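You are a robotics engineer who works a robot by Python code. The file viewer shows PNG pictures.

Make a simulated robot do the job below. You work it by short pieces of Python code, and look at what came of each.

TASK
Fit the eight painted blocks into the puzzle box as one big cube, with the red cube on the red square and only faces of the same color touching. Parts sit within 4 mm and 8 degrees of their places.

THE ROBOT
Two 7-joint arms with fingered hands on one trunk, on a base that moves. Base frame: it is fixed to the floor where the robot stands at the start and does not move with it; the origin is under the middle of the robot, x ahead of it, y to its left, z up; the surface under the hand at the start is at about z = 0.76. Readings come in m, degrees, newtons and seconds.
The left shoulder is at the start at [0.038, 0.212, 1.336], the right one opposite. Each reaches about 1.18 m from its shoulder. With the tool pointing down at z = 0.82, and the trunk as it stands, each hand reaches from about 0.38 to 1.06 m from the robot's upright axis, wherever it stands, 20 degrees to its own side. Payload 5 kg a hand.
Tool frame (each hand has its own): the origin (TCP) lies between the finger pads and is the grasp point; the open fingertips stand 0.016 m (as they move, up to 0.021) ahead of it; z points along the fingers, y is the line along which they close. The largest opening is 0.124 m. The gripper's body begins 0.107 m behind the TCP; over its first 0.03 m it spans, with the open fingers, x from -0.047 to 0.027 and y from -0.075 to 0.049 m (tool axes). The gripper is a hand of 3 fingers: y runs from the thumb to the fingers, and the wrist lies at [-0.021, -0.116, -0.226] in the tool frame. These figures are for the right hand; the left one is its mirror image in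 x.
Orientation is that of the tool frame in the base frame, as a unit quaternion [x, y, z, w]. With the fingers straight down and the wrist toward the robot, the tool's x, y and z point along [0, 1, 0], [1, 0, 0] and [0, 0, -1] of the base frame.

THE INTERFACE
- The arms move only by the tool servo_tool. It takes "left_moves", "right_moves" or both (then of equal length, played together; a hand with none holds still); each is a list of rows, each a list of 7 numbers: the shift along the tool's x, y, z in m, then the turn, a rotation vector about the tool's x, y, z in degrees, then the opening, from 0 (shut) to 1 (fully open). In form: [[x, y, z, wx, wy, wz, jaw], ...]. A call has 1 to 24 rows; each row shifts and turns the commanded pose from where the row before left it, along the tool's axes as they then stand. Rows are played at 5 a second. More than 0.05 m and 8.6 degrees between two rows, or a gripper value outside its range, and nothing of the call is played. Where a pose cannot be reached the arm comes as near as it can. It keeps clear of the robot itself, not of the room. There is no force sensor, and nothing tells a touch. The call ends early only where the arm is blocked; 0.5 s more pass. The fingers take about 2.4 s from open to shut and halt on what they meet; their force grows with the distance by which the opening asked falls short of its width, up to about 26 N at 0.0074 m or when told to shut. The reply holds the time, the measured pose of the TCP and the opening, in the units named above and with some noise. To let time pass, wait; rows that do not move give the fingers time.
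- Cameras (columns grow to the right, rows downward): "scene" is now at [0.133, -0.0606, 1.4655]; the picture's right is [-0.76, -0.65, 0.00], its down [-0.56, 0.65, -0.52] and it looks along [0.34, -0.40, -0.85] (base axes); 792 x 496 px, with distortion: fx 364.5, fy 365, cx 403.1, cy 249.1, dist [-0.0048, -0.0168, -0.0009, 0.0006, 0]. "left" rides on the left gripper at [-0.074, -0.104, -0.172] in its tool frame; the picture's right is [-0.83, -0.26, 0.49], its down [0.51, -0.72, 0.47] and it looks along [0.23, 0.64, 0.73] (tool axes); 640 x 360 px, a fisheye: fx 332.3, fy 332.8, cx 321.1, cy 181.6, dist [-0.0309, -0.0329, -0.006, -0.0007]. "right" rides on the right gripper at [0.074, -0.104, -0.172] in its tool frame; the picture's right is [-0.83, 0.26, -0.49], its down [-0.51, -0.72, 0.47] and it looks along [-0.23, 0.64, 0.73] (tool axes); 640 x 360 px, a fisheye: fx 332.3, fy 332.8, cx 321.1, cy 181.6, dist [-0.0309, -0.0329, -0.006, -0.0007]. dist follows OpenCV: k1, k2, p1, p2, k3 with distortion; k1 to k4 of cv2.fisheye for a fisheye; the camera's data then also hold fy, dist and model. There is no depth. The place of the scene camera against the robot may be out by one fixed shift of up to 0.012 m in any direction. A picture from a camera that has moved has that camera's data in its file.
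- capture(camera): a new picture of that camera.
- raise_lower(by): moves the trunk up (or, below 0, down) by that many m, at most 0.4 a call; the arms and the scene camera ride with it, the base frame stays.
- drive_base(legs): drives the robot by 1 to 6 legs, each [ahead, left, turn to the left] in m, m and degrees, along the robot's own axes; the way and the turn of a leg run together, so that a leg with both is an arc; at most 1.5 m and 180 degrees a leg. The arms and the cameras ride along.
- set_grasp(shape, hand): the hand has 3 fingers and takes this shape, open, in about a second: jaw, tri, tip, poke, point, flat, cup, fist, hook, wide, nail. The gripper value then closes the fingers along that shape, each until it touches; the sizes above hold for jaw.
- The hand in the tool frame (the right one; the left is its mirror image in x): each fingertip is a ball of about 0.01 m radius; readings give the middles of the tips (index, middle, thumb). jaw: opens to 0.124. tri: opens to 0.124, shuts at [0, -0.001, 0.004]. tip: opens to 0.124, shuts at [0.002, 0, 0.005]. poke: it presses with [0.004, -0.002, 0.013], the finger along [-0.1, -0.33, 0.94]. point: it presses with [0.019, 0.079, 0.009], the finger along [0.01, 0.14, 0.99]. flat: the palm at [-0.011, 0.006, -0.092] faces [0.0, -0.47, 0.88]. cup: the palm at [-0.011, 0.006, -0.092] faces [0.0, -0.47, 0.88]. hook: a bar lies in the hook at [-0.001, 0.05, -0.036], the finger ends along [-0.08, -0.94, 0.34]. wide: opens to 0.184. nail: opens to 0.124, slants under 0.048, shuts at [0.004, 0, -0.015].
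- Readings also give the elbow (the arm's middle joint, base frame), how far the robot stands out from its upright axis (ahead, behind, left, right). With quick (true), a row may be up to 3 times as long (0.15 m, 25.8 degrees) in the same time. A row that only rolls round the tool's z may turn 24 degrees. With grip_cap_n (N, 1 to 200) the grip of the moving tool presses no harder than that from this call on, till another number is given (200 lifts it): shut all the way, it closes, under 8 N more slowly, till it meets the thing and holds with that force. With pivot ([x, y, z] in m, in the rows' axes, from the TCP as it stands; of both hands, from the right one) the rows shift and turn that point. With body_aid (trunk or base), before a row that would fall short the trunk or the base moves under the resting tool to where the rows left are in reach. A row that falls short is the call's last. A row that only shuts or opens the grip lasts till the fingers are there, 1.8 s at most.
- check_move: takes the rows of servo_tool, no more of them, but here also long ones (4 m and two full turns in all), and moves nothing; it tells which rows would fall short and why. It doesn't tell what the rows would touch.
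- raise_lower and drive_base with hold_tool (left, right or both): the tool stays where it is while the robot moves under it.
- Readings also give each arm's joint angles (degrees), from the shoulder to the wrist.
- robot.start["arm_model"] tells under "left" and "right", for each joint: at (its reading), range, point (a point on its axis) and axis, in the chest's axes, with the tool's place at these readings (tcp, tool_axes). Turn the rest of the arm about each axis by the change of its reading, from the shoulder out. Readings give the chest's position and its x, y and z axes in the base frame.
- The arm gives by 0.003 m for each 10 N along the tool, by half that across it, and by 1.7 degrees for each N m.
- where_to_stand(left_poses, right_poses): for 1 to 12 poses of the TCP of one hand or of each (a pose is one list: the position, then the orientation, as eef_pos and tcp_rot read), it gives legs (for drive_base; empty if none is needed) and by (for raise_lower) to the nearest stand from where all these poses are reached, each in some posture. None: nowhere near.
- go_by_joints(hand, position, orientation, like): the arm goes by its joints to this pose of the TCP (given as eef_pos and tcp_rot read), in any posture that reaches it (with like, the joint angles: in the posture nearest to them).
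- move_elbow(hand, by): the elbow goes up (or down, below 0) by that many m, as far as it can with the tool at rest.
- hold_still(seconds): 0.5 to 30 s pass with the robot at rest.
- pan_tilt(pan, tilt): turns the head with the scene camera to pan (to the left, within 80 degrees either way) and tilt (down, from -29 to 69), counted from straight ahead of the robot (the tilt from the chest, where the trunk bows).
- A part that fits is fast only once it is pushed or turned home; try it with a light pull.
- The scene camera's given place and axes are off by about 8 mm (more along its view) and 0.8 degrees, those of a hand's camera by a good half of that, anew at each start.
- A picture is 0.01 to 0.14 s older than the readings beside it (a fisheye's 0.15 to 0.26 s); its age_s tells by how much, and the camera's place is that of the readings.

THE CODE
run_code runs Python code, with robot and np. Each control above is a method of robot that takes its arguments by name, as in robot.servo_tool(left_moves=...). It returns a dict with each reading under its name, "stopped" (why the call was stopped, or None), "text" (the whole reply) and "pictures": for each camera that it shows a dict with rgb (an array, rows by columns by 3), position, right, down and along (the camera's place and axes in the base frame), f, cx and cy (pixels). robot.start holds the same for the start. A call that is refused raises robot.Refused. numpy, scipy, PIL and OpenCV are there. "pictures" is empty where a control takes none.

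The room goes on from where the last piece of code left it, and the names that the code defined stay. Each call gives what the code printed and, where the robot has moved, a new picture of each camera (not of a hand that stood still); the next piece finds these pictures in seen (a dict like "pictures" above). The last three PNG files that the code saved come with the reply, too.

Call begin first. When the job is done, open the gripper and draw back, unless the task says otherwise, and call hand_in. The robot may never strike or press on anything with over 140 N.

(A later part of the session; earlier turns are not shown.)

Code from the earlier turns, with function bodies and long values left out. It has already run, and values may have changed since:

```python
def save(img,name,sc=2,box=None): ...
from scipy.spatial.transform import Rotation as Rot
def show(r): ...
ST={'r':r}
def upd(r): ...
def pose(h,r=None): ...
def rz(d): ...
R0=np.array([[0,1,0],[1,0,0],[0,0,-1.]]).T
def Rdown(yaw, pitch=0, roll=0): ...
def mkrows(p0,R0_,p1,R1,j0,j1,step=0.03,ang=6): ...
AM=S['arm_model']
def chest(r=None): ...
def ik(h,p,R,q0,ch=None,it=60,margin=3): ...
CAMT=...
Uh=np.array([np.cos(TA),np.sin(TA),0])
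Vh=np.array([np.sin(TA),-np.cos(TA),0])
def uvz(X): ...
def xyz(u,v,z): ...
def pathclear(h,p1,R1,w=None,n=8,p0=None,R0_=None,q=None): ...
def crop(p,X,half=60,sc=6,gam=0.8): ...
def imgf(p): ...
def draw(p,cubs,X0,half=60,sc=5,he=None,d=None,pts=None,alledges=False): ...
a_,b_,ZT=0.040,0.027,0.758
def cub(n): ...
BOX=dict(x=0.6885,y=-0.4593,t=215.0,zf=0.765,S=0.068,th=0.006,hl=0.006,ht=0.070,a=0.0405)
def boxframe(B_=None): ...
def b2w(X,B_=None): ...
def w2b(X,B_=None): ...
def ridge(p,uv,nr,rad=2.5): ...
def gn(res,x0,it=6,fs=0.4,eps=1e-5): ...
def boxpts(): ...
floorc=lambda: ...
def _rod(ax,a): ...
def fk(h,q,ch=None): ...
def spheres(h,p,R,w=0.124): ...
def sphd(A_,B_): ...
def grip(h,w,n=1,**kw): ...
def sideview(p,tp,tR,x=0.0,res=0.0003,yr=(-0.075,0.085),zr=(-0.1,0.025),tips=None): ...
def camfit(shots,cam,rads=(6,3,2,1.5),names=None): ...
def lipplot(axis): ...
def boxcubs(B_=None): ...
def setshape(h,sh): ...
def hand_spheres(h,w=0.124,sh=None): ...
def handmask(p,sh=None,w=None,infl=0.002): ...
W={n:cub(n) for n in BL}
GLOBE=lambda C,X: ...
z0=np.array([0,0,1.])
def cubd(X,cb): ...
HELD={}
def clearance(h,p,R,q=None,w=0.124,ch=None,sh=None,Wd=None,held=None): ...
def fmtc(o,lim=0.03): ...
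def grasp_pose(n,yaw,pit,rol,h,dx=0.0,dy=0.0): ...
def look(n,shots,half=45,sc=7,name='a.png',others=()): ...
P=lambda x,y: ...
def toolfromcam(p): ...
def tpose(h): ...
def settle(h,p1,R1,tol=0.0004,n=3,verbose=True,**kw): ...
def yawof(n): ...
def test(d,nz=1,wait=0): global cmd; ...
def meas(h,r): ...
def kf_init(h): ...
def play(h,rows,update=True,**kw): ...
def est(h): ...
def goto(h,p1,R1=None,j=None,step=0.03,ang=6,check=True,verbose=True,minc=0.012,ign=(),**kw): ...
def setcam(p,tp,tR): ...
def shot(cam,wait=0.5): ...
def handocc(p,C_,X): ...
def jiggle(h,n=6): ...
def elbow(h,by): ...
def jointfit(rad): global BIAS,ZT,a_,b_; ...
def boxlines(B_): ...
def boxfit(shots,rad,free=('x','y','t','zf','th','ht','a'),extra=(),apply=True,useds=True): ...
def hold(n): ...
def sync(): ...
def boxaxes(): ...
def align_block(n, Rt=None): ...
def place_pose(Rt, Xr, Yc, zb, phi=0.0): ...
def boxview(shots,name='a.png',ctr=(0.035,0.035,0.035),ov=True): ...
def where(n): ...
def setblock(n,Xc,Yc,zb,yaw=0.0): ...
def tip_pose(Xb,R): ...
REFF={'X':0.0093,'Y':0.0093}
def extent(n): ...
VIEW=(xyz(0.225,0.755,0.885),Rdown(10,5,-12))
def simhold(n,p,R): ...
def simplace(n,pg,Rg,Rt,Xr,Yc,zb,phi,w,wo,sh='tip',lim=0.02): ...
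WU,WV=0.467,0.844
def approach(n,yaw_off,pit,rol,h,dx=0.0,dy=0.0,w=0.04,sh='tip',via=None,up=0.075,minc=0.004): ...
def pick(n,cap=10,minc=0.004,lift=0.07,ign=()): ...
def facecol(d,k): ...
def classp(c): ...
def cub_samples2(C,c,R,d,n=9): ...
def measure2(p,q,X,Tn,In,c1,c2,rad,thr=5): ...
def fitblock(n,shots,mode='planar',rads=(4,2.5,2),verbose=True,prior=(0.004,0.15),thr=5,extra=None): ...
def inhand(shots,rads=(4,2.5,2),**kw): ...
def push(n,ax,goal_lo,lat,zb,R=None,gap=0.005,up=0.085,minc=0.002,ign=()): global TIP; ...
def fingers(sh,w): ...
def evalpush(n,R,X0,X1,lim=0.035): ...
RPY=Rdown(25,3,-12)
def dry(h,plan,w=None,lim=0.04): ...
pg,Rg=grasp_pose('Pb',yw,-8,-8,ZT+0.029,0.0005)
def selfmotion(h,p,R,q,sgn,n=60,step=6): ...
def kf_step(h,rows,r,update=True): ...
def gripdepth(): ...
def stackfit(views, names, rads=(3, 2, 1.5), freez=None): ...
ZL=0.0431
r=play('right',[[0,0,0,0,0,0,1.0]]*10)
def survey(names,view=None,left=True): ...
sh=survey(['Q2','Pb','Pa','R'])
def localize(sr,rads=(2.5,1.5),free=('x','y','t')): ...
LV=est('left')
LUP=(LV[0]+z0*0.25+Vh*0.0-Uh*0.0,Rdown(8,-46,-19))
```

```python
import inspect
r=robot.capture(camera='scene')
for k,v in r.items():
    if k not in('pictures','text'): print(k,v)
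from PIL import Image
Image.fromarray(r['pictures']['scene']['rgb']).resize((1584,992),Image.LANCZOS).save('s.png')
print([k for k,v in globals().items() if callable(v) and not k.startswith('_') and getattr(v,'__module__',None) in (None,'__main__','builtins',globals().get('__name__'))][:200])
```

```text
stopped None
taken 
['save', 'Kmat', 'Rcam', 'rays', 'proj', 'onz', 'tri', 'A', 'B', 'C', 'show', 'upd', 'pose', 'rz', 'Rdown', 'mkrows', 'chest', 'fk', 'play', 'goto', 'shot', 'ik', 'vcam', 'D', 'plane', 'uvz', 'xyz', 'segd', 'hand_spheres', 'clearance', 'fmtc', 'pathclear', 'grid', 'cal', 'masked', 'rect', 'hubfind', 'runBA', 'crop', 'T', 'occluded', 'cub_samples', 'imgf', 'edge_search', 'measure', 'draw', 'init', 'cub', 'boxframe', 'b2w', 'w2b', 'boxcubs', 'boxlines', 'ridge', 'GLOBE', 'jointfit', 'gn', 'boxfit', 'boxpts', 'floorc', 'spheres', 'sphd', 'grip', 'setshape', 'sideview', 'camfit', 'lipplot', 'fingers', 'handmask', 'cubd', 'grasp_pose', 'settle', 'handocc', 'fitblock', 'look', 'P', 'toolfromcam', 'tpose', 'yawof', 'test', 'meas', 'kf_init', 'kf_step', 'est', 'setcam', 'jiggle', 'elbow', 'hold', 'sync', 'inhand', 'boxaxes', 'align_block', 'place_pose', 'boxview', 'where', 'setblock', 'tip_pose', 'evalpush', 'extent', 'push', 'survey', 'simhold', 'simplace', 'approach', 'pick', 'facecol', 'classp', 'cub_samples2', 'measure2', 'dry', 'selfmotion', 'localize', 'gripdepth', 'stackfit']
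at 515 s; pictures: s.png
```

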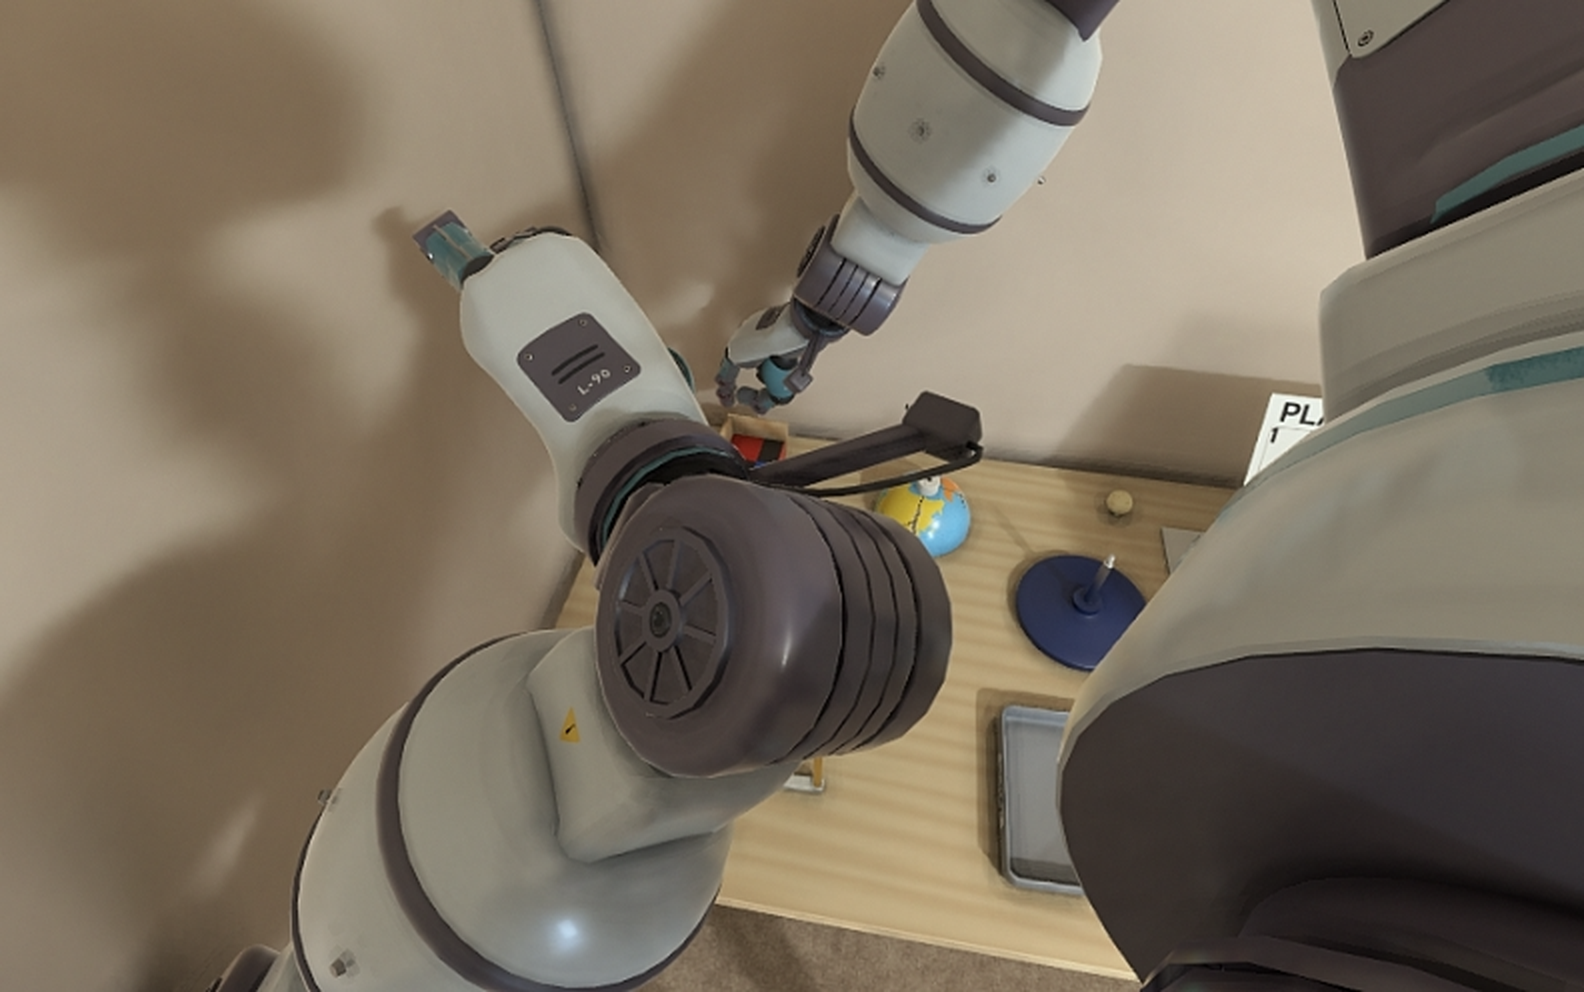

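```python
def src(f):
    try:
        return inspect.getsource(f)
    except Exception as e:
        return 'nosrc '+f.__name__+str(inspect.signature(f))
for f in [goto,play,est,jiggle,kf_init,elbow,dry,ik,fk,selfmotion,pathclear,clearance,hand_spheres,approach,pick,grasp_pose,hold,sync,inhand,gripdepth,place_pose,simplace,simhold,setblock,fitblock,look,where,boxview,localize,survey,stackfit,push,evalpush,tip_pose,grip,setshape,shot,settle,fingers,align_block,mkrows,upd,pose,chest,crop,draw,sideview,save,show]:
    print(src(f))
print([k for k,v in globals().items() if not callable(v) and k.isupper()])
```

```text
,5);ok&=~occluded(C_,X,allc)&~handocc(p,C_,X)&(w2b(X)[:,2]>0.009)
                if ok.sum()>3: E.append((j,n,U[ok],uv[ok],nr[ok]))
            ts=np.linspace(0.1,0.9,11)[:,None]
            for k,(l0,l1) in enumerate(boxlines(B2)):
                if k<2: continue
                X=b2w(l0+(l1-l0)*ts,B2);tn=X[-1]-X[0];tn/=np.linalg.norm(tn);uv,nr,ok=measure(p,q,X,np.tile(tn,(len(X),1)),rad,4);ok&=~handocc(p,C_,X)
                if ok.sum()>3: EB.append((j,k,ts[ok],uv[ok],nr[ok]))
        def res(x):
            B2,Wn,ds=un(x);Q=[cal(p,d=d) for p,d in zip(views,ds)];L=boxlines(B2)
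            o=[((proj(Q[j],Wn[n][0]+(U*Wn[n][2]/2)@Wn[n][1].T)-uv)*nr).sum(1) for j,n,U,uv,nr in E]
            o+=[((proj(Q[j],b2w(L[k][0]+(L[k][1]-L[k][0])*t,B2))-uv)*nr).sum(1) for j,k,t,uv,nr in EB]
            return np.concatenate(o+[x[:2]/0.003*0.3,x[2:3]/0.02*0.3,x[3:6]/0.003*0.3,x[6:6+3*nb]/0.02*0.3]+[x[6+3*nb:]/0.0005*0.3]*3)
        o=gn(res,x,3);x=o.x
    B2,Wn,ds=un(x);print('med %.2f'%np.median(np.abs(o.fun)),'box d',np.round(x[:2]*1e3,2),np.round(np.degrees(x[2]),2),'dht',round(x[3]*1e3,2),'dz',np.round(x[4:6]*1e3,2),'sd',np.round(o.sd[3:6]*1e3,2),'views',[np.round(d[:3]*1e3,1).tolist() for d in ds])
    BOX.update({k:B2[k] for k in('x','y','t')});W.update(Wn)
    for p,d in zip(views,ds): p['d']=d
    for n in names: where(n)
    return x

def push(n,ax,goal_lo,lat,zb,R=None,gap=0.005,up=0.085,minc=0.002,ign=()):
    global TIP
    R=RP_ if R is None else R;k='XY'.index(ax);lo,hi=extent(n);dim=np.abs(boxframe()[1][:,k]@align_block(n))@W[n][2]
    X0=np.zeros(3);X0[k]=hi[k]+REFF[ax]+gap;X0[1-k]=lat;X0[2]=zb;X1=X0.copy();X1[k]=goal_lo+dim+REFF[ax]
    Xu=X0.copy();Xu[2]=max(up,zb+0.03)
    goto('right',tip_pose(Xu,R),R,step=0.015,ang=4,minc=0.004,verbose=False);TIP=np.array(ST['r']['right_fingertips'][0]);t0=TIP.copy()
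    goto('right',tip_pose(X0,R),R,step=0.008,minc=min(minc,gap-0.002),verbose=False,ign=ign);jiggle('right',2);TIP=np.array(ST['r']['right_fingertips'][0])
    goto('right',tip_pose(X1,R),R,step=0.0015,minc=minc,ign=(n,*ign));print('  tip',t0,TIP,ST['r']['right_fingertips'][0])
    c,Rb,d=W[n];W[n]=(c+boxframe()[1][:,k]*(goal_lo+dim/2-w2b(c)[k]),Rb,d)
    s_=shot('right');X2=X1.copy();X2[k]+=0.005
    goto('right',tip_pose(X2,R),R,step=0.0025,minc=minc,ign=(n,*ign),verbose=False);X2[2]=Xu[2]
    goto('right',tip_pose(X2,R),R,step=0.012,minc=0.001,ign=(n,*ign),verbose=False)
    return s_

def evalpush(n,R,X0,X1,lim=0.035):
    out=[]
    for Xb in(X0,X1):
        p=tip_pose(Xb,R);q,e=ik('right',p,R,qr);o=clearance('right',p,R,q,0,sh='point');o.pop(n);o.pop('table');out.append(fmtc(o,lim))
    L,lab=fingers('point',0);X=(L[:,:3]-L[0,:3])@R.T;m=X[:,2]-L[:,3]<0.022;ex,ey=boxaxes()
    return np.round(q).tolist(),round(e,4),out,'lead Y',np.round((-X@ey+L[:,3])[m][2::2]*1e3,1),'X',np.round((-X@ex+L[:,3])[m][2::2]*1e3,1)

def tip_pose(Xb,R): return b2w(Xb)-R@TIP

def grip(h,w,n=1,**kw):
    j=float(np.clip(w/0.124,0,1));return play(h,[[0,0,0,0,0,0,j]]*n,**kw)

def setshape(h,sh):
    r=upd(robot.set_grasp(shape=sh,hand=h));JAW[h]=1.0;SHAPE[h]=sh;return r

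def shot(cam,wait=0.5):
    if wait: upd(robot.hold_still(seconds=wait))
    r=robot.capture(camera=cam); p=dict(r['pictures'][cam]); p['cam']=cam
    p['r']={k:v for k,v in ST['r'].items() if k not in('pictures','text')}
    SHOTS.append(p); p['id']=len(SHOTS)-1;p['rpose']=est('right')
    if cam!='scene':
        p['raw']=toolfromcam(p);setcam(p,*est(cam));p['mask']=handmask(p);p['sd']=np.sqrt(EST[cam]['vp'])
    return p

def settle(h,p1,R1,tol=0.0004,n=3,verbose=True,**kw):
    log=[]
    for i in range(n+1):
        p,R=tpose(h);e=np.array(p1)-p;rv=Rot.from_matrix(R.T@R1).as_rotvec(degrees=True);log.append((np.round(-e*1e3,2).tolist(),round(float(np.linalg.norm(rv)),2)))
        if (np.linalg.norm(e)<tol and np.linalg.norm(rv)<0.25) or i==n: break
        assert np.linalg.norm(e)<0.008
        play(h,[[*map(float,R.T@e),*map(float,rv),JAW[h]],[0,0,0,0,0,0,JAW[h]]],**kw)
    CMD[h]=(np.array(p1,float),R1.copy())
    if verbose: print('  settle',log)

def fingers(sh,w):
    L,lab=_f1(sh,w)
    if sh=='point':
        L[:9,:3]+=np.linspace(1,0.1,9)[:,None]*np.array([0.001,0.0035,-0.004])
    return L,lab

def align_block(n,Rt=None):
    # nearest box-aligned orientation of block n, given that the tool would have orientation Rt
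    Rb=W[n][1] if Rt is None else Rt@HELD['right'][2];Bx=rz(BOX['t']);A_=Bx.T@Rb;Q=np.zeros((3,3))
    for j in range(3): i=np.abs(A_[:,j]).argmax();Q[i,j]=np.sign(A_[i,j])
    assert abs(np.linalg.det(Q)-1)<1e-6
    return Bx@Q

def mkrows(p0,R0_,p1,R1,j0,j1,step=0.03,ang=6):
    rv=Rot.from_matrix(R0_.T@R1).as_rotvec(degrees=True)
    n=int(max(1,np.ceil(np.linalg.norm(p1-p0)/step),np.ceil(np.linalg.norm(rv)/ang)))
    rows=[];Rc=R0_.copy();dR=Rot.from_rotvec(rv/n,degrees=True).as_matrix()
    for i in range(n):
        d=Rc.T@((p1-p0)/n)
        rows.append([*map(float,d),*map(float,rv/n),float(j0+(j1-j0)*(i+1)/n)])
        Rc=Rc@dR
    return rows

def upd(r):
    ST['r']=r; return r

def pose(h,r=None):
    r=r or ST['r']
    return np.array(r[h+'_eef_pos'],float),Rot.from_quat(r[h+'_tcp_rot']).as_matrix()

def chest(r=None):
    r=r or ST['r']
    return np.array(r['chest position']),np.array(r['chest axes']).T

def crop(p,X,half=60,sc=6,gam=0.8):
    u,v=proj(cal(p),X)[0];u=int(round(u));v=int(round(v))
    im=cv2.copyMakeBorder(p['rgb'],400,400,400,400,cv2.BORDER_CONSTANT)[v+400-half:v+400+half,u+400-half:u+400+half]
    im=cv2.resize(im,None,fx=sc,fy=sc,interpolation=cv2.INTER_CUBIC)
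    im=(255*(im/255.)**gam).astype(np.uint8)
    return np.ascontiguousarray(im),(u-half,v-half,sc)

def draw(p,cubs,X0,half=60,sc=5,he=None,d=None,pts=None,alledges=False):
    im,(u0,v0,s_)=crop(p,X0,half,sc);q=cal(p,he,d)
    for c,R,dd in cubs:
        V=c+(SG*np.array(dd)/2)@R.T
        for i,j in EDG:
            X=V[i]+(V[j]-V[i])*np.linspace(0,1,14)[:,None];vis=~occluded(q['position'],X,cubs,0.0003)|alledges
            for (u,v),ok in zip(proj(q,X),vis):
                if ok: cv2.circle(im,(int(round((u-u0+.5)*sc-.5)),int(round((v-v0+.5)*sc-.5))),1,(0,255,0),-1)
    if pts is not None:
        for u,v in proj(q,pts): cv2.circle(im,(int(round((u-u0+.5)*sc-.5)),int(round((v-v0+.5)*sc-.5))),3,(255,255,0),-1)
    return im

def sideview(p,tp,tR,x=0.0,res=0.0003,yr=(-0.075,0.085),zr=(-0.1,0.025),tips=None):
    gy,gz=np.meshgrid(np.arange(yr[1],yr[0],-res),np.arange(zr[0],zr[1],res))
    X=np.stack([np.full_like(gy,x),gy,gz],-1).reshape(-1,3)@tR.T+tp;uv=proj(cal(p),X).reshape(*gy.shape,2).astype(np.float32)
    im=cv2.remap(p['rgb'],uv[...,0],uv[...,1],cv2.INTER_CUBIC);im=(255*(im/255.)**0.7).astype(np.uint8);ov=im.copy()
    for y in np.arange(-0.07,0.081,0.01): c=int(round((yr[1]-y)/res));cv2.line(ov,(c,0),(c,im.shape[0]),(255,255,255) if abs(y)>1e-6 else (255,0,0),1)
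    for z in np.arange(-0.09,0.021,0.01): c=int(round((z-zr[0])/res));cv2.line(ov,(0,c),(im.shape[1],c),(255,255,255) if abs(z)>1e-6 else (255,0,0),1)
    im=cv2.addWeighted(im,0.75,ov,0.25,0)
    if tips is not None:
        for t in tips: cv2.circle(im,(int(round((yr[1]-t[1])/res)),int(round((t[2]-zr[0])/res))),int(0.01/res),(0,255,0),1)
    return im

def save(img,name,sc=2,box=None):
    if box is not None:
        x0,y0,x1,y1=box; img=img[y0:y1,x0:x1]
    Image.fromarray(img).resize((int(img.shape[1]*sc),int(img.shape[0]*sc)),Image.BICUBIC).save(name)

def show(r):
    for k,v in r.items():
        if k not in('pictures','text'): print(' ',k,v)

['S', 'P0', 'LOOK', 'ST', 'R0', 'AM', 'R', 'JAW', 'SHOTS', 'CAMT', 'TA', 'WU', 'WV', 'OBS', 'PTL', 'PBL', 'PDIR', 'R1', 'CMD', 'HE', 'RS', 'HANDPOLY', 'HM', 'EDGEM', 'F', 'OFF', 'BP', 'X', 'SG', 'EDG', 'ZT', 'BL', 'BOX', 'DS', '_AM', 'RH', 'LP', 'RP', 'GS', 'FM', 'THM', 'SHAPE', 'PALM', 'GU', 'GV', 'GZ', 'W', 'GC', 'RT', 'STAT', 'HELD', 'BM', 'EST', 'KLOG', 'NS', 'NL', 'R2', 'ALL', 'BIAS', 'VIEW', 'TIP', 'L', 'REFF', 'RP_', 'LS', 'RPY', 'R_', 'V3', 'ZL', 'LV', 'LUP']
at 515 s; pictures: none, as the robot has not moved
```

```python
r=upd(robot.hold_still(seconds=0.5));show(r)
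ql=np.array(r['left_joint angles']);qr=np.array(r['right_joint angles'])
p,R=pose('left');print(uvz(p),AM['left']['range'],AM['right']['range'])
print('start left',uvz(robot.start['left_eef_pos']),robot.start['left_joint angles'],uvz(robot.start['left_elbow']))
for sg in(-1,1):
    for q in selfmotion('left',p,R,ql,sg,14,6)[::2]: print(sg,np.round(q),uvz(fk('left',q)[2][3]),fmtc(clearance('left',p,R,q),0.08))
print(fmtc(clearance('left',p,R,ql),0.12))
for n in W: print(n,uvz(W[n][0]),round(yawof(n),1),W[n][2])
```

```text
stopped None
  clock 515.2
  left_eef_pos [0.4635, -0.1888, 1.2172]
  left_tcp_rot [0.65, 0.658, 0.158, 0.346]
  left_width 0.124
  left_shape jaw
  left_fingertips [[-0.009, 0.0714, 0.0034], [0.0155, 0.0718, 0.0047], [-0.0003, -0.0726, 0.0022]]
  left_joint angles [56.5, -2.2, -69.6, 138.9, -36.9, -111.9, 57.0]
  left_elbow [0.353, 0.1595, 0.9779]
  right_eef_pos [0.6165, -0.489, 0.8829]
  right_tcp_rot [0.636, 0.764, -0.101, 0.052]
  right_width 0.0003
  right_shape point
  right_fingertips [[0.0194, 0.0779, 0.0005], [-0.0138, -0.0086, -0.0679], [0.023, 0.0376, -0.0328]]
  right_joint angles [-36.5, 133.6, -0.4, 109.2, 15.1, -20.4, 103.6]
  right_elbow [0.3252, -0.5572, 1.5079]
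  trunk travel left (down, up) [-0.519, 0.044]
  robot x, y, heading [-0.0006, 0.0, 0.0]
  stands out [0.703, 0.26, 0.281, 0.649]
  chest position [0.0163, 0.0003, 1.3413]
  chest axes [[0.9605, 0.0011, -0.2784], [-0.001, 1.0, 0.0007], [0.2784, -0.0004, 0.9605]]
  head pan, tilt [-44.9, 50.1]
[0.2714 0.4205 1.2172] [[-66.0, 170.0], [-23.0, 147.0], [-147.0, 147.0], [2.0, 144.0], [-164.0, 164.0], [-115.0, 115.0], [-172.0, 172.0]] [[-66.0, 170.0], [-23.0, 147.0], [-147.0, 147.0], [2.0, 144.0], [-164.0, 164.0], [-115.0, 115.0], [-172.0, 172.0]]
start left [0.3388 0.2444 0.9736] [19.2, 2.2, -38.3, 143.8, -20.6, -113.6, 25.5] [ 0.1927 -0.1195  0.8605]
-1 [  53.   -4.  -68.  139.  -39. -109.   54.] [0.3579 0.0681 0.9642] {'wallL': 39.1}
-1 [  46.   -6.  -65.  139.  -43. -104.   48.] [0.3065 0.0607 0.9358] {}
-1 [ 40. -10. -63. 139. -47. -99.  42.] [0.25   0.0535 0.9146] {}
-1 [ 33. -14. -60. 139. -49. -92.  36.] [0.1895 0.0468 0.9016] {}
-1 [ 26. -18. -58. 139. -52. -86.  31.] [0.1268 0.0409 0.8978] {}
-1 [ 19. -22. -57. 139. -53. -79.  26.] [0.0639 0.036  0.9036] {}
1 [  60.   -1.  -71.  139.  -35. -114.   60.] [0.403  0.0756 0.9982] {'wallL': -6.0}
{'wallL': 15.3}
R [0.2799 0.7503 0.7901] -56.8 [0.0412 0.0412 0.0412]
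B [0.3907 0.66   0.773 ] -86.8 [0.0269 0.0269 0.0269]
F [0.3576 0.5412 0.773 ] -94.8 [0.0412 0.0412 0.0269]
Q1 [0.3389 0.3889 0.7801] -1.1 [0.0269 0.0269 0.0412]
Q2 [0.2461 0.7149 0.7901] -55.3 [0.0269 0.0269 0.0412]
Q3 [-0.2735  0.5057  0.773 ] 118.4 [0.0412 0.0269 0.0269]
Pa [0.2458 0.7496 0.7901] -57.0 [0.0412 0.0269 0.0412]
Pb [0.2809 0.7164 0.7901] -146.9 [0.0412 0.0269 0.0412]
at 515 s; pictures: scene
```

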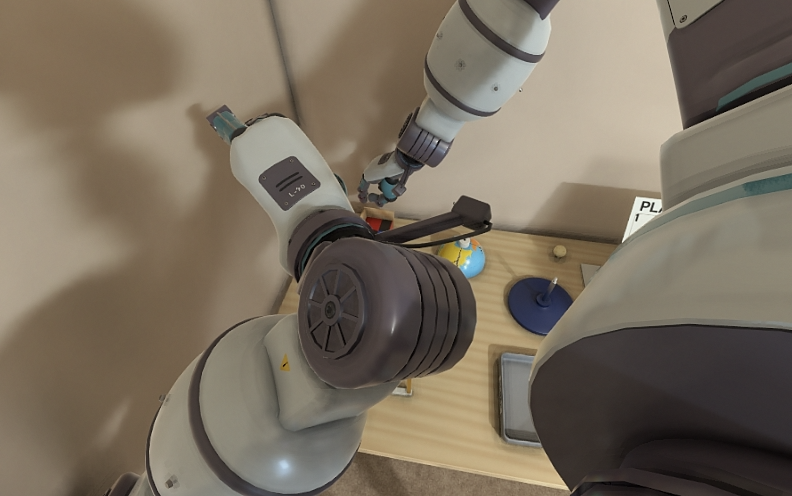

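```python
elbow('left',-0.06)
def armsph(h,p,R,q,w=0.05,sh=None):
    L=hand_spheres(h,w,sh);X=L[:,:3]@R.T+p;rad=L[:,3]
    pts=fk(h,q)[2];t=np.linspace(0.0,1,10)[:,None]
    X=np.r_[X,pts[5]+(pts[3]-pts[5])*t,pts[3]+(pts[1]-pts[3])*t[:8]];rad=np.r_[rad,[.045,.05,.06,.07,.07,.06,.05,.05,.06,.07],[.07]*8]
    return X,rad
def armgap(p,R,q,pl=None,Rl=None,ql=None,w=0.06):
    if pl is None: pl,Rl=pose('left');ql=ST['r']['left_joint angles']
    return sphd(armsph('right',p,R,q,w,'tip'),armsph('left',pl,Rl,ql,0.124,'jaw'))
qr=np.array(ST['r']['right_joint angles'])
for n,off,pit,rol,h,w in(('F',90,0,0,ZT+.018,.056),('F',90,0,-8,ZT+.018,.056),('F',180,0,-15,ZT+.018,.056),('Q1',90,0,-12,ZT+.03,.04),('B',90,0,-5,ZT+.023,.04)):
    for up in(0,0.075):
        pg,Rg=grasp_pose(n,yawof(n)+off,pit,rol,h);pg=pg+[0,0,up];q,e=ik('right',pg,Rg,qr);o=clearance('right',pg,Rg,q,w,sh='tip');o.pop(n)
        print(n,off,rol,up,np.round(q),round(e,4),fmtc(o,0.04),'arms',round(armgap(pg,Rg,q),3))
print(uvz(ST['r']['left_elbow']))
```

```text
None [42.2, -8.7, -63.3, 139.0, -45.2, -100.9, 43.6] [0.2699 0.0589 0.9224]
 off [0.7 1.1 1.1]
F 90 0 0 [-63. 143.  26. 115.  15. -49. 130.] 0.0 {'table': 8.7, 'otherhand': 39.8} arms 0.035
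F 90 0 0.075 [-54. 139.  26. 121.  22. -49. 123.] 0.0 {'otherhand': 38.5} arms 0.038
F 90 -8 0 [-63. 144.  28. 116.  22. -55. 121.] 0.0107 {'table': 8.5, 'otherhand': 35.3} arms 0.031
F 90 -8 0.075 [-55. 144.  27. 121.  28. -56. 119.] 0.0 {'otherhand': 28.9} arms 0.029
F 180 -15 0 [-63. 135.  28. 103.  27.   7.  26.] 0.0001 {'table': 8.4, 'globe': 38.9} arms 0.054
F 180 -15 0.075 [-55. 130.  28. 109. -25.   8.  78.] 0.0 {} arms 0.071
Q1 90 -12 0 [-63. 142.  27. 118. -26.  -8.  83.] 0.0 {'table': 20.0, 'globe': 37.9} arms 0.038
Q1 90 -12 0.075 [-52. 142.  24. 124. -21.  -6.  82.] 0.0 {'otherhand': 17.9} arms 0.018
B 90 -5 0 [-61. 141.  25. 101.  18. -33. 115.] 0.0 {'table': 13.1, 'wallL': 17.0} arms 0.04
B 90 -5 0.075 [-50. 143.  19. 107.  24. -31. 114.] 0.0001 {'wallL': 17.0} arms 0.055
[0.348  0.0697 0.9569]
at 520 s; pictures: scene
```

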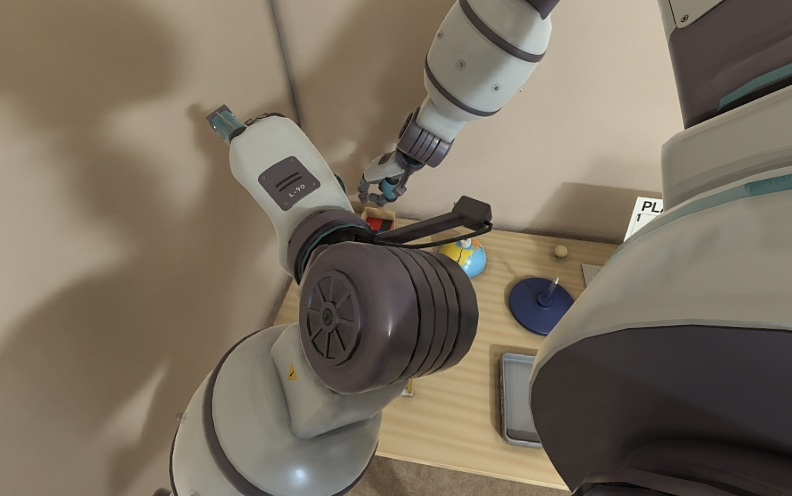

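```python
RP=[]
for n,off,pit,rol,h,w in(('F',90,0,0,ZT+.018,.056),('Q1',90,0,-12,ZT+.03,.04),('B',90,0,-5,ZT+.023,.04)):
    for up in(0,0.075,0.13):
        pg,Rg=grasp_pose(n,yawof(n)+off,pit,rol,h);pg=pg+[0,0,up];q,e=ik('right',pg,Rg,qr);RP.append(armsph('right',pg,Rg,q,w,'tip'))
RPa=(np.concatenate([a for a,b in RP]),np.concatenate([b for a,b in RP]))
def evl(q):
    p,R,pts,_=fk('left',q);U_,_,Vt=np.linalg.svd(R);R=U_@Vt
    A_=armsph('left',p,R,q,0.124,'jaw');g=sphd(A_,RPa);U=uvz(A_[0]);wl=(WU-U[:,0]-A_[1]).min()
    o=clearance('left',p,R,q);o.pop('otherhand');o.pop('wallL')
    t,Rc=CAMT['left'];C_=p+R@t;Rw=R@Rc;an=[]
    for X in(b2w([.035,.035,.04]),W['F'][0]):
        v=Rw.T@(X-C_);an.append((np.degrees(np.arctan2(v[0],v[2])),np.degrees(np.arctan2(v[1],v[2]))))
    return g,wl,min(o.values()),np.round(an),p,R,uvz(pts[3]),uvz(C_)
ql=np.array(ST['r']['left_joint angles']);print(ql,evl(ql)[:4])
rng=np.random.default_rng(0);rg=np.array(AM['left']['range']);res=[]
def cost(q):
    g,wl,oc,an,p,R,e,C_=evl(q)
    return -min(g,0.08)+3*max(0,0.05-wl)+3*max(0,0.06-oc)+0.002*np.maximum(np.abs(an)-[42,22],0).sum()+0.00002*np.abs(q-ql).sum()
for s in range(3):
    q=ql.copy();c=cost(q)
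    for i in range(900):
        q2=np.clip(q+rng.normal(size=7)*rng.choice([2,5,10]),rg[:,0]+5,rg[:,1]-4);c2=cost(q2)
        if c2<c:q,c=q2,c2
    e=evl(q);print(np.round(q),round(c,4),np.round(e[:3],3),e[3].tolist(),uvz(e[4]),'elb',e[6],'cam',e[7]);res.append(q)
sl=shot('left',0);save(sl['rgb'],'a.png')
```

```text
[  51.9   -4.2  -67.4  139.   -40.1 -108.5   52.2] (np.float64(-0.010298455164115691), np.float64(0.04810380498992484), np.float64(0.24732887239039103), array([[43., 37.],
       [25., 46.]]))
[  51.  -18.  -27.  139.   13. -106.   94.] -0.0769 [0.081 0.066 0.197] [[-17.0, 22.0], [-33.0, 21.0]] [0.2991 0.4471 1.3609] elb [0.2877 0.1423 0.9806] cam [0.2932 0.2806 1.495 ]
[  48.   -5. -103.  135.  -36. -110.   51.] -0.079 [0.085 0.09  0.097] [[5.0, 6.0], [-3.0, 22.0]] [0.0199 0.3661 1.0121] elb [0.3072 0.0458 0.926 ] cam [-0.1236  0.2336  1.0995]
[  49.   -2. -110.  138.  -39. -110.   52.] -0.079 [0.112 0.071 0.117] [[4.0, 6.0], [-3.0, 22.0]] [0.0078 0.3224 0.9984] elb [0.3262 0.0292 0.9259] cam [-0.1284  0.1773  1.0771]
at 520 s; pictures: a.png
```

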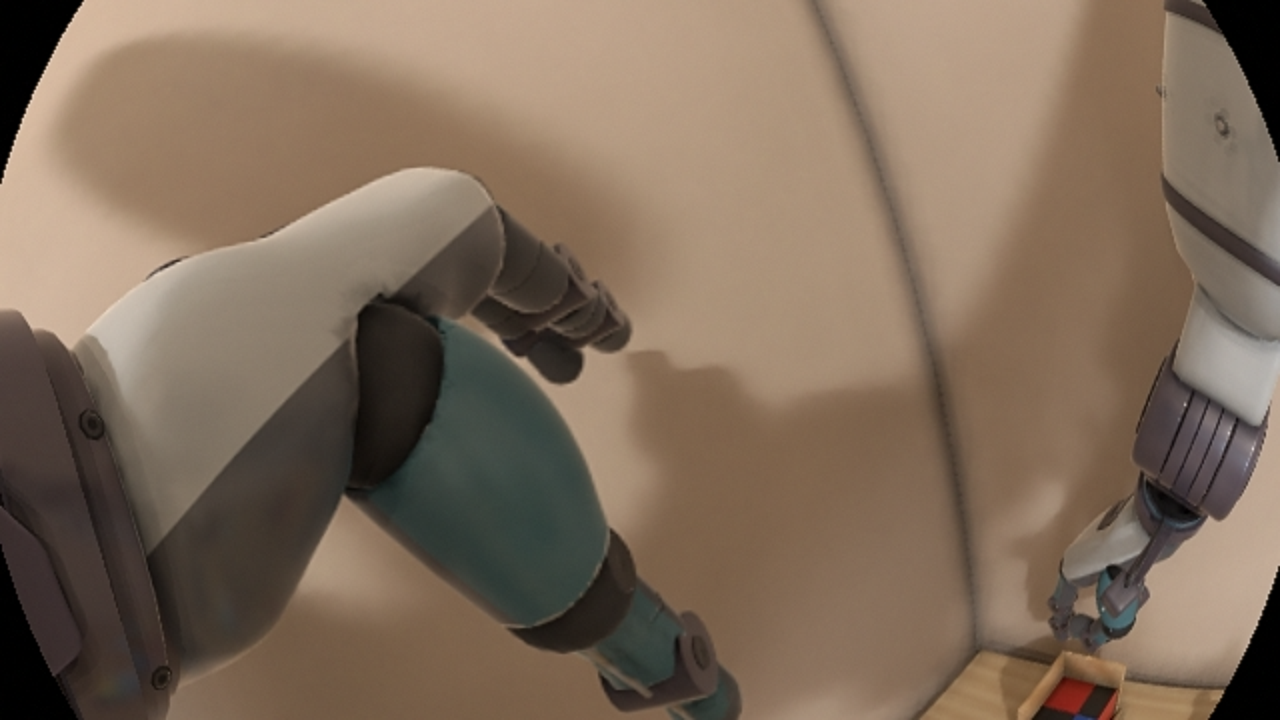

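```python
for qt in([42,-8,-105,138,-40,-106,48],[40,-6,-100,138,-39,-110,45],[44,-5,-108,138,-39,-110,50]):
    print(qt)
    for t in np.linspace(0,1,6):
        q=ql+(np.array(qt)-ql)*t;e=evl(q);print('  ',np.round(q),np.round(e[:3],3),e[3].tolist(),uvz(e[4]),'elb',e[6],'wrist',uvz(fk('left',q)[2][5]))
print(uvz(chest()[0]),uvz(fk('left',ql)[2][1]),uvz(fk('right',qr)[2][1]))
```

```text
[42, -8, -105, 138, -40, -106, 48]
   [  52.   -4.  -67.  139.  -40. -108.   52.] [-0.01   0.048  0.247] [[43.0, 37.0], [25.0, 46.0]] [0.2742 0.4215 1.2172] elb [0.3489 0.0686 0.9566] wrist [0.1191 0.2361 1.2964]
   [  50.   -5.  -75.  139.  -40. -108.   51.] [-0.01   0.067  0.194] [[34.0, 28.0], [18.0, 39.0]] [0.2101 0.4246 1.181 ] elb [0.33   0.065  0.9454] wrist [0.0758 0.2277 1.2697]
   [  48.   -6.  -82.  139.  -40. -108.   51.] [-0.02   0.086  0.159] [[25.0, 21.0], [11.0, 34.0]] [0.1453 0.4187 1.1463] elb [0.311  0.0605 0.9349] wrist [0.0333 0.2127 1.2447]
   [  46.   -6.  -90.  138.  -40. -107.   50.] [0.022 0.105 0.151] [[16.0, 17.0], [4.0, 31.0]] [0.0808 0.404  1.1136] elb [0.292  0.0552 0.9252] wrist [-0.0076  0.1914  1.2217]
   [  44.   -7.  -97.  138.  -40. -106.   49.] [0.049 0.124 0.164] [[8.0, 14.0], [-3.0, 29.0]] [0.0177 0.3806 1.0834] elb [0.273  0.0491 0.9163] wrist [-0.0462  0.1644  1.2012]
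   [  42.   -8. -105.  138.  -40. -106.   48.] [0.084 0.143 0.172] [[-0.0, 14.0], [-9.0, 29.0]] [-0.0429  0.3492  1.0563] elb [0.2541 0.0425 0.9082] wrist [-0.0815  0.1321  1.1832]
[40, -6, -100, 138, -39, -110, 45]
   [  52.   -4.  -67.  139.  -40. -108.   52.] [-0.01   0.048  0.247] [[43.0, 37.0], [25.0, 46.0]] [0.2742 0.4215 1.2172] elb [0.3489 0.0686 0.9566] wrist [0.1191 0.2361 1.2964]
   [  50.   -5.  -74.  139.  -40. -109.   51.] [-0.011  0.067  0.195] [[35.0, 26.0], [20.0, 38.0]] [0.2201 0.421  1.1761] elb [0.3304 0.061  0.9434] wrist [0.0822 0.2289 1.2697]
   [  47.   -5.  -80.  139.  -40. -109.   49.] [-0.04   0.085  0.158] [[28.0, 18.0], [14.0, 32.0]] [0.1652 0.4131 1.137 ] elb [0.3117 0.0526 0.9311] wrist [0.0452 0.2164 1.2449]
   [  45.   -5.  -87.  138.  -39. -109.   48.] [0.009 0.104 0.144] [[20.0, 12.0], [8.0, 27.0]] [0.1101 0.3979 1.1007] elb [0.2926 0.0435 0.9197] wrist [0.0088 0.1989 1.2224]
   [  42.   -6.  -93.  138.  -39. -110.   46.] [0.042 0.124 0.14 ] [[12.0, 8.0], [2.0, 23.0]] [0.0556 0.3759 1.0677] elb [0.2734 0.0337 0.9094] wrist [-0.0266  0.1765  1.2025]
   [  40.   -6. -100.  138.  -39. -110.   45.] [0.071 0.143 0.13 ] [[4.0, 6.0], [-4.0, 22.0]] [0.0024 0.3474 1.0383] elb [0.2542 0.0233 0.9   ] wrist [-0.0603  0.1496  1.1855]
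[44, -5, -108, 138, -39, -110, 50]
   [  52.   -4.  -67.  139.  -40. -108.   52.] [-0.01   0.048  0.247] [[43.0, 37.0], [25.0, 46.0]] [0.2742 0.4215 1.2172] elb [0.3489 0.0686 0.9566] wrist [0.1191 0.2361 1.2964]
   [  50.   -4.  -76.  139.  -40. -109.   52.] [-0.013  0.062  0.191] [[34.0, 27.0], [19.0, 38.0]] [0.2113 0.4219 1.1748] elb [0.3351 0.0626 0.9464] wrist [0.0757 0.2269 1.2658]
   [  49.   -5.  -84.  139.  -40. -109.   51.] [-0.028  0.076  0.152] [[26.0, 18.0], [12.0, 32.0]] [0.1488 0.4123 1.1324] elb [0.3214 0.0557 0.9367] wrist [0.0337 0.2105 1.2359]
   [  47.   -5.  -92.  138.  -39. -109.   51.] [0.026 0.089 0.144] [[17.0, 13.0], [6.0, 28.0]] [0.088  0.3927 1.091 ] elb [0.3078 0.0481 0.9273] wrist [-0.0061  0.1871  1.2074]
   [  46.   -5. -100.  138.  -39. -110.   50.] [0.07  0.103 0.133] [[8.0, 9.0], [-1.0, 24.0]] [0.0299 0.3635 1.0514] elb [0.2943 0.0397 0.9185] wrist [-0.0429  0.1571  1.1808]
   [  44.   -5. -108.  138.  -39. -110.   50.] [0.112 0.116 0.138] [[0.0, 7.0], [-7.0, 23.0]] [-0.0242  0.3255  1.0143] elb [0.2812 0.0306 0.9103] wrist [-0.0758  0.1211  1.1566]
[0.016  0.0111 1.341 ] [ 0.153  -0.1515  1.3353] [-0.0895  0.1956  1.3354]
at 520 s; pictures: none, as the robot has not moved
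```

```python
cp,cR=chest()
TORSO=(np.array([cp+cR@np.array([0,y,z]) for y in(-0.06,0,0.06) for z in(0,-0.1,-0.2,-0.3,-0.4)]),np.full(15,0.11))
def tor(q):
    p,R,pts,_=fk('left',q);U_,_,Vt=np.linalg.svd(R);R=U_@Vt;X,rad=armsph('left',p,R,q,0.124,'jaw');return sphd((X[:-8],rad[:-8]),TORSO)
q_s=np.array(robot.start['left_joint angles']);print('torso now',tor(ql),'start',tor(q_s),evl(q_s)[:4])
def cost(q):
    g,wl,oc,an,p,R,e,C_=evl(q)
    return -min(g,0.07)+3*max(0,0.07-wl)+3*max(0,0.08-oc)+3*max(0,min(tor(q_s),tor(ql))-tor(q))+0.002*np.maximum(np.abs(an)-[30,20],0).sum()+0.00003*np.abs(q-q_s).sum()+0.03*np.linalg.norm(xyz(*C_)-b2w([.035,.035,.04]))
res=[]
for s in range(3):
    q=q_s.copy();c=cost(q)
    for i in range(700):
        q2=np.clip(q+rng.normal(size=7)*rng.choice([1,3,8]),rg[:,0]+5,rg[:,1]-3);c2=cost(q2)
        if c2<c:q,c=q2,c2
    e=evl(q);print(np.round(q),round(c,4),np.round(e[:3],3),round(tor(q),3),e[3].tolist(),uvz(e[4]),'elb',e[6],'cam',e[7]);res.append(q)
```

```text
torso now 0.04205328291975889 start 0.07565444177917334 (np.float64(0.04045776021334498), np.float64(0.04331729177229011), np.float64(0.18357894315689427), array([[ 46., -36.],
       [ 29., -16.]]))
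[  29.  -13.  -40.  141.  -18. -105.   18.] -0.0034 [0.03  0.073 0.219] 0.091 [[33.0, 4.0], [20.0, 20.0]] [0.3179 0.3797 1.1184] elb [0.1835 0.0316 0.8928] cam [0.1814 0.3007 1.263 ]
[  19.   12.  -62.  141.  -12. -109.   25.] -0.0156 [0.07  0.173 0.082] 0.043 [[-4.0, -37.0], [-11.0, -18.0]] [0.1729 0.2392 0.8875] elb [ 0.2237 -0.1822  0.8617] cam [0.0581 0.2014 1.0641]
[  28.  -13.  -37.  141.  -13. -102.   23.] -0.0028 [0.028 0.071 0.226] 0.082 [[29.0, 8.0], [15.0, 22.0]] [0.3166 0.3872 1.115 ] elb [0.1771 0.0225 0.8888] cam [0.1952 0.2969 1.2663]
at 520 s; pictures: none, as the robot has not moved
```

```python
def cost(q):
    g,wl,oc,an,p,R,e,C_=evl(q)
    return -min(g,0.07)+3*max(0,0.08-wl)+3*max(0,0.1-oc)+3*max(0,0.06-tor(q))+0.0004*np.maximum(np.abs(an)-[35,24],0).sum()+0.00003*np.abs(q-q_s).sum()
res=[]
for s in range(3):
    q=q_s.copy();c=cost(q)
    for i in range(700):
        q2=np.clip(q+rng.normal(size=7)*rng.choice([1,3,8]),rg[:,0]+5,rg[:,1]-3);c2=cost(q2)
        if c2<c:q,c=q2,c2
    e=evl(q);print(np.round(q),round(c,4),np.round(e[:3],3),round(tor(q),3),e[3].tolist(),uvz(e[4]),'elb',e[6],'cam',e[7]);res.append((c,q))
qt=min(res,key=lambda x:x[0])[1]
for t in np.linspace(0,1,7):
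    q=ql+(np.array(qt)-ql)*t;e=evl(q);print('  ',np.round(q),np.round(e[:3],3),round(tor(q),3),uvz(e[4]),'elb',e[6])
```

```text
[  17.   14.  -33.  141.    8. -110.   12.] -0.0427 [0.057 0.08  0.102] 0.124 [[14.0, -48.0], [4.0, -31.0]] [0.3217 0.1881 0.8914] elb [ 0.2349 -0.2134  0.8666] cam [0.2246 0.1701 1.0812]
[  12.   11.  -44.  141.  -23. -110.   27.] -0.0405 [0.064 0.081 0.099] 0.061 [[43.0, -56.0], [23.0, -36.0]] [0.3029 0.1926 0.8805] elb [ 0.1799 -0.2097  0.8598] cam [0.1737 0.2178 1.0492]
[  50.  -14.  -27.  141.   15. -110.   26.] -0.0612 [0.07  0.087 0.213] 0.154 [[22.0, 24.0], [12.0, 38.0]] [0.3101 0.4039 1.2783] elb [0.3103 0.1183 0.971 ] cam [0.218  0.2559 1.4024]
   [  52.   -4.  -67.  139.  -40. -108.   52.] [-0.01   0.048  0.247] 0.042 [0.2742 0.4215 1.2172] elb [0.3489 0.0686 0.9566]
   [  52.   -6.  -61.  139.  -31. -109.   48.] [-0.008  0.054  0.245] 0.057 [0.2839 0.4269 1.2239] elb [0.3425 0.0782 0.9591]
   [  51.   -7.  -54.  140.  -22. -109.   44.] [0.001 0.061 0.237] 0.076 [0.2915 0.4289 1.2321] elb [0.3361 0.0873 0.9616]
   [  51.   -9.  -47.  140.  -12. -109.   39.] [0.014 0.067 0.23 ] 0.097 [0.2975 0.4277 1.2418] elb [0.3298 0.0958 0.9641]
   [  51.  -11.  -41.  140.   -3. -110.   35.] [0.03  0.074 0.224] 0.12 [0.3023 0.4231 1.253 ] elb [0.3234 0.1038 0.9665]
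   [  51.  -12.  -34.  141.    6. -110.   31.] [0.049 0.08  0.218] 0.139 [0.3064 0.4152 1.2653] elb [0.3169 0.1113 0.9688]
   [  50.  -14.  -27.  141.   15. -110.   26.] [0.07  0.087 0.213] 0.154 [0.3101 0.4039 1.2783] elb [0.3103 0.1183 0.971 ]
at 520 s; pictures: none, as the robot has not moved
```

```python
def gojoints(h,q):
    p,R,pts,_=fk(h,q);U_,_,Vt=np.linalg.svd(R);R=U_@Vt
    r=upd(robot.go_by_joints(hand=h,position=list(map(float,p)),orientation=list(map(float,Rot.from_matrix(R).as_quat())),like=list(map(float,q))))
    kf_init(h);print(r['stopped'],r[h+'_joint angles'],uvz(r[h+'_eef_pos']),'elbow',uvz(r[h+'_elbow']),r['robot x, y, heading'])
    if r['stopped']: raise RuntimeError(r['text'])
    return r
QLP=np.array([48,-15,-27,140,15,-109,26.])
r=gojoints('left',(ql+QLP)/2)
assert uvz(r['left_elbow'])[0]<0.35
r=gojoints('left',QLP)
print(evl(np.array(r['left_joint angles']))[:4])
```

```text
stopped (left hand): the arm was blocked; the commanded pose is now the measured one [56.6, -2.4, -68.7, 138.9, -34.1, -107.9, 56.9] [0.2649 0.4341 1.2258] elbow [0.3825 0.0737 0.9814] [-0.0006, 0.0, 0.0]
Traceback (most recent call last):
  File "code105", line 8, in <module>
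    r=gojoints('left',(ql+QLP)/2)
  File "code105", line 5, in gojoints
    if r['stopped']: raise RuntimeError(r['text'])
                     ^^^^^^^^^^^^^^^^^^^^^^^^^^^^^
RuntimeError: clock: 521.4
left_eef_pos: [0.466, -0.2036, 1.2258]
left_tcp_rot: [0.669, 0.633, 0.148, 0.36]
left_width: 0.124
left_shape: jaw
left_fingertips: [[-0.009, 0.0714, 0.0034], [0.0155, 0.0718, 0.0047], [-0.0003, -0.0726, 0.0022]]
left_joint angles: [56.6, -2.4, -68.7, 138.9, -34.1, -107.9, 56.9]
left_elbow: [0.3556, 0.159, 0.9814]
right_eef_pos: [0.6157, -0.488, 0.8829]
right_tcp_rot: [0.636, 0.764, -0.101, 0.053]
right_width: 0.0003
right_shape: point
right_fingertips: [[0.0194, 0.0779, 0.0005], [-0.0138, -0.0086, -0.0679], [0.023, 0.0376, -0.0328]]
right_joint angles: [-36.1, 133.6, -0.5, 109.4, 15.2, -20.4, 103.6]
right_elbow: [0.3234, -0.5572, 1.5085]
trunk travel left (down, up): [-0.519, 0.044]
robot x, y, heading: [-0.0006, 0.0, 0.0]
stands out: [0.703, 0.26, 0.283, 0.648]
chest position: [0.0188, 0.0005, 1.3387]
chest axes: [[0.9595, 0.0011, -0.2817], [-0.0011, 1.0, 0.0], [0.2817, 0.0003, 0.9595]]
head pan, tilt: [-44.9, 50.1]
stopped (left hand): the arm was blocked; the commanded pose is now the measured one
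at 521 s; pictures: scene, left
```

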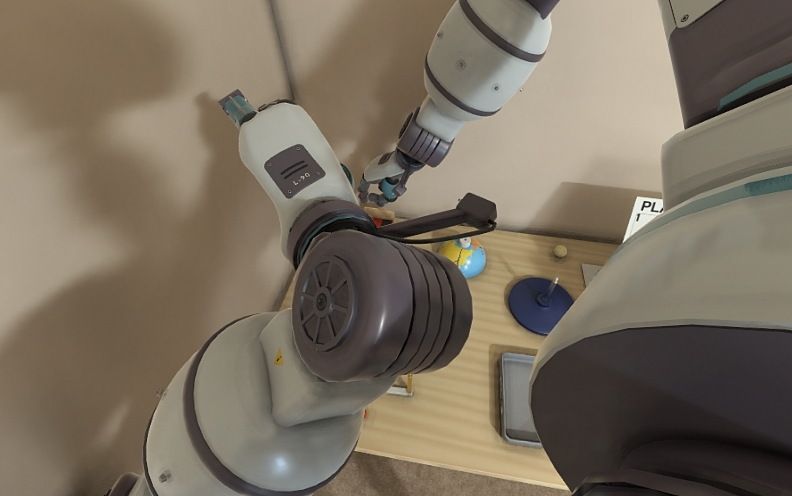

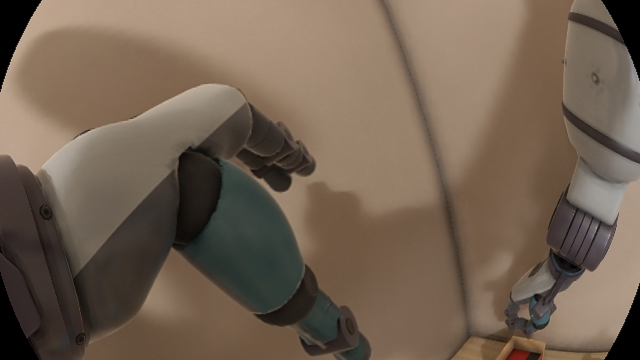

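```python
print(uvz(LV[0]))
o,q,e=pathclear('left',LV[0],LV[1],q=[42,-8.7,-63,139,-45,-101,43.6]);print(np.round(q),e,fmtc(o,0.12))
r=upd(robot.move_elbow(hand='left',by=-0.07));print(r['stopped'],r['left_joint angles'],uvz(r['left_elbow']))
p0,R0l=pose('left');rows=mkrows(p0,R0l,np.array(LV[0]),LV[1],1,1,0.035,6);print(len(rows))
r=upd(robot.servo_tool(left_moves=rows));print(r['stopped'],r['left_joint angles'],uvz(r['left_elbow']),uvz(r['left_eef_pos']))
kf_init('left')
```

```text
[0.2763 0.422  1.0752]
[ 32.   2. -66. 135. -45. -90.  57.] 1.387869388206314e-06 {'wallL': 117.5}
None [39.1, -10.5, -61.4, 139.0, -43.2, -95.0, 40.6] [0.2457 0.054  0.9086]
5
None [38.5, 5.0, -69.6, 134.4, -42.5, -94.9, 62.7] [ 0.3108 -0.0498  0.8953] [0.2767 0.4229 1.0764]
at 524 s; pictures: scene, left
```

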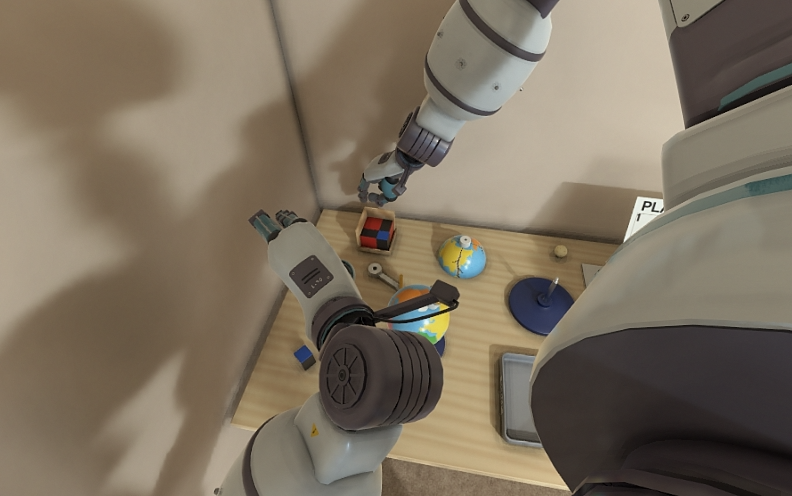

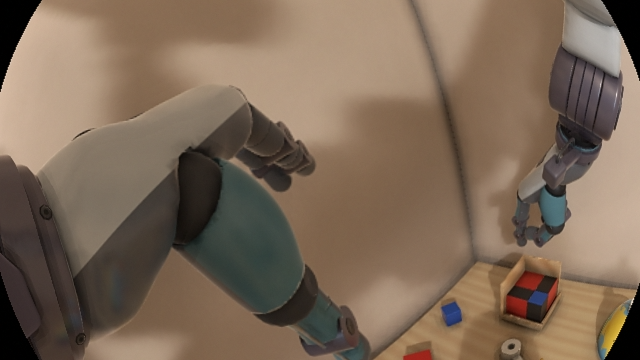

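```python
r=upd(robot.hold_still(seconds=0.5));print(r['left_joint angles'],uvz(r['left_elbow']))
ql=np.array(r['left_joint angles'])
ps=np.array(robot.start['left_eef_pos']);Rs=Rot.from_quat(robot.start['left_tcp_rot']).as_matrix()
print(np.round(Rs,2), Rot.from_matrix(R0.T@Rs).as_euler('zxy',degrees=True))
def worst(p,R,q):
    q,e=ik('left',p,R,q);L=[q]+selfmotion('left',p,R,q,1,25,4);return q,e,max(uvz(fk('left',k)[2][3])[0] for k in L)
def lpath(plan):
    p0,R0_=pose('left');q=ql.copy()
    for p1,R1 in plan:
        rv=Rot.from_matrix(R0_.T@R1).as_rotvec()
        for t in np.linspace(0,1,6)[1:]:
            p=p0+(p1-p0)*t;R=R0_@Rot.from_rotvec(rv*t).as_matrix();q,e,wu=worst(p,R,q);ev=evl(q);print('  ',uvz(p),np.round(q),round(e,4),'elb',ev[6][0],'worst',round(wu,3),np.round(ev[:3],3),round(tor(q),3),ev[3].tolist())
        p0,R0_=p1,R1
lpath([(ps,Rs)])
```

```text
[38.4, 4.9, -69.5, 134.4, -42.4, -94.9, 62.6] [ 0.3134 -0.0479  0.895 ]
[[-0.  1. -0.]
 [ 1.  0.  0.]
 [ 0. -0. -1.]] [-0.162   0.0812  0.0809]
   [0.2892 0.3873 1.0558] [  37.    7.  -66.  138.  -36. -100.   58.] 0.0 elb 0.31538456837195555 worst 0.505 [-0.016  0.082  0.154] 0.081 [[40.0, 11.0], [22.0, 25.0]]
   [0.3016 0.3516 1.0352] [  36.    9.  -62.  141.  -29. -105.   54.] 0.0 elb 0.31781003094169885 worst 0.489 [-0.002  0.079  0.173] 0.086 [[41.0, -0.0], [24.0, 16.0]]
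   [0.314  0.3158 1.0147] [  34.    9.  -57.  141.  -22. -110.   50.] 0.0109 elb 0.31628264228108444 worst 0.44 [-0.011  0.069  0.19 ] 0.104 [[43.0, -12.0], [26.0, 6.0]]
   [0.3264 0.2801 0.9941] [  26.    4.  -47.  141.  -23. -111.   36.] 0.0171 elb 0.239858923610319 worst 0.326 [-0.002  0.053  0.191] 0.103 [[45.0, -25.0], [28.0, -4.0]]
   [0.3388 0.2444 0.9736] [  16.   -6.  -35.  141.  -27. -111.   17.] 0.0175 elb 0.1356765549991553 worst 0.136 [0.032 0.037 0.176] 0.024 [[47.0, -37.0], [30.0, -15.0]]
at 525 s; pictures: scene
```

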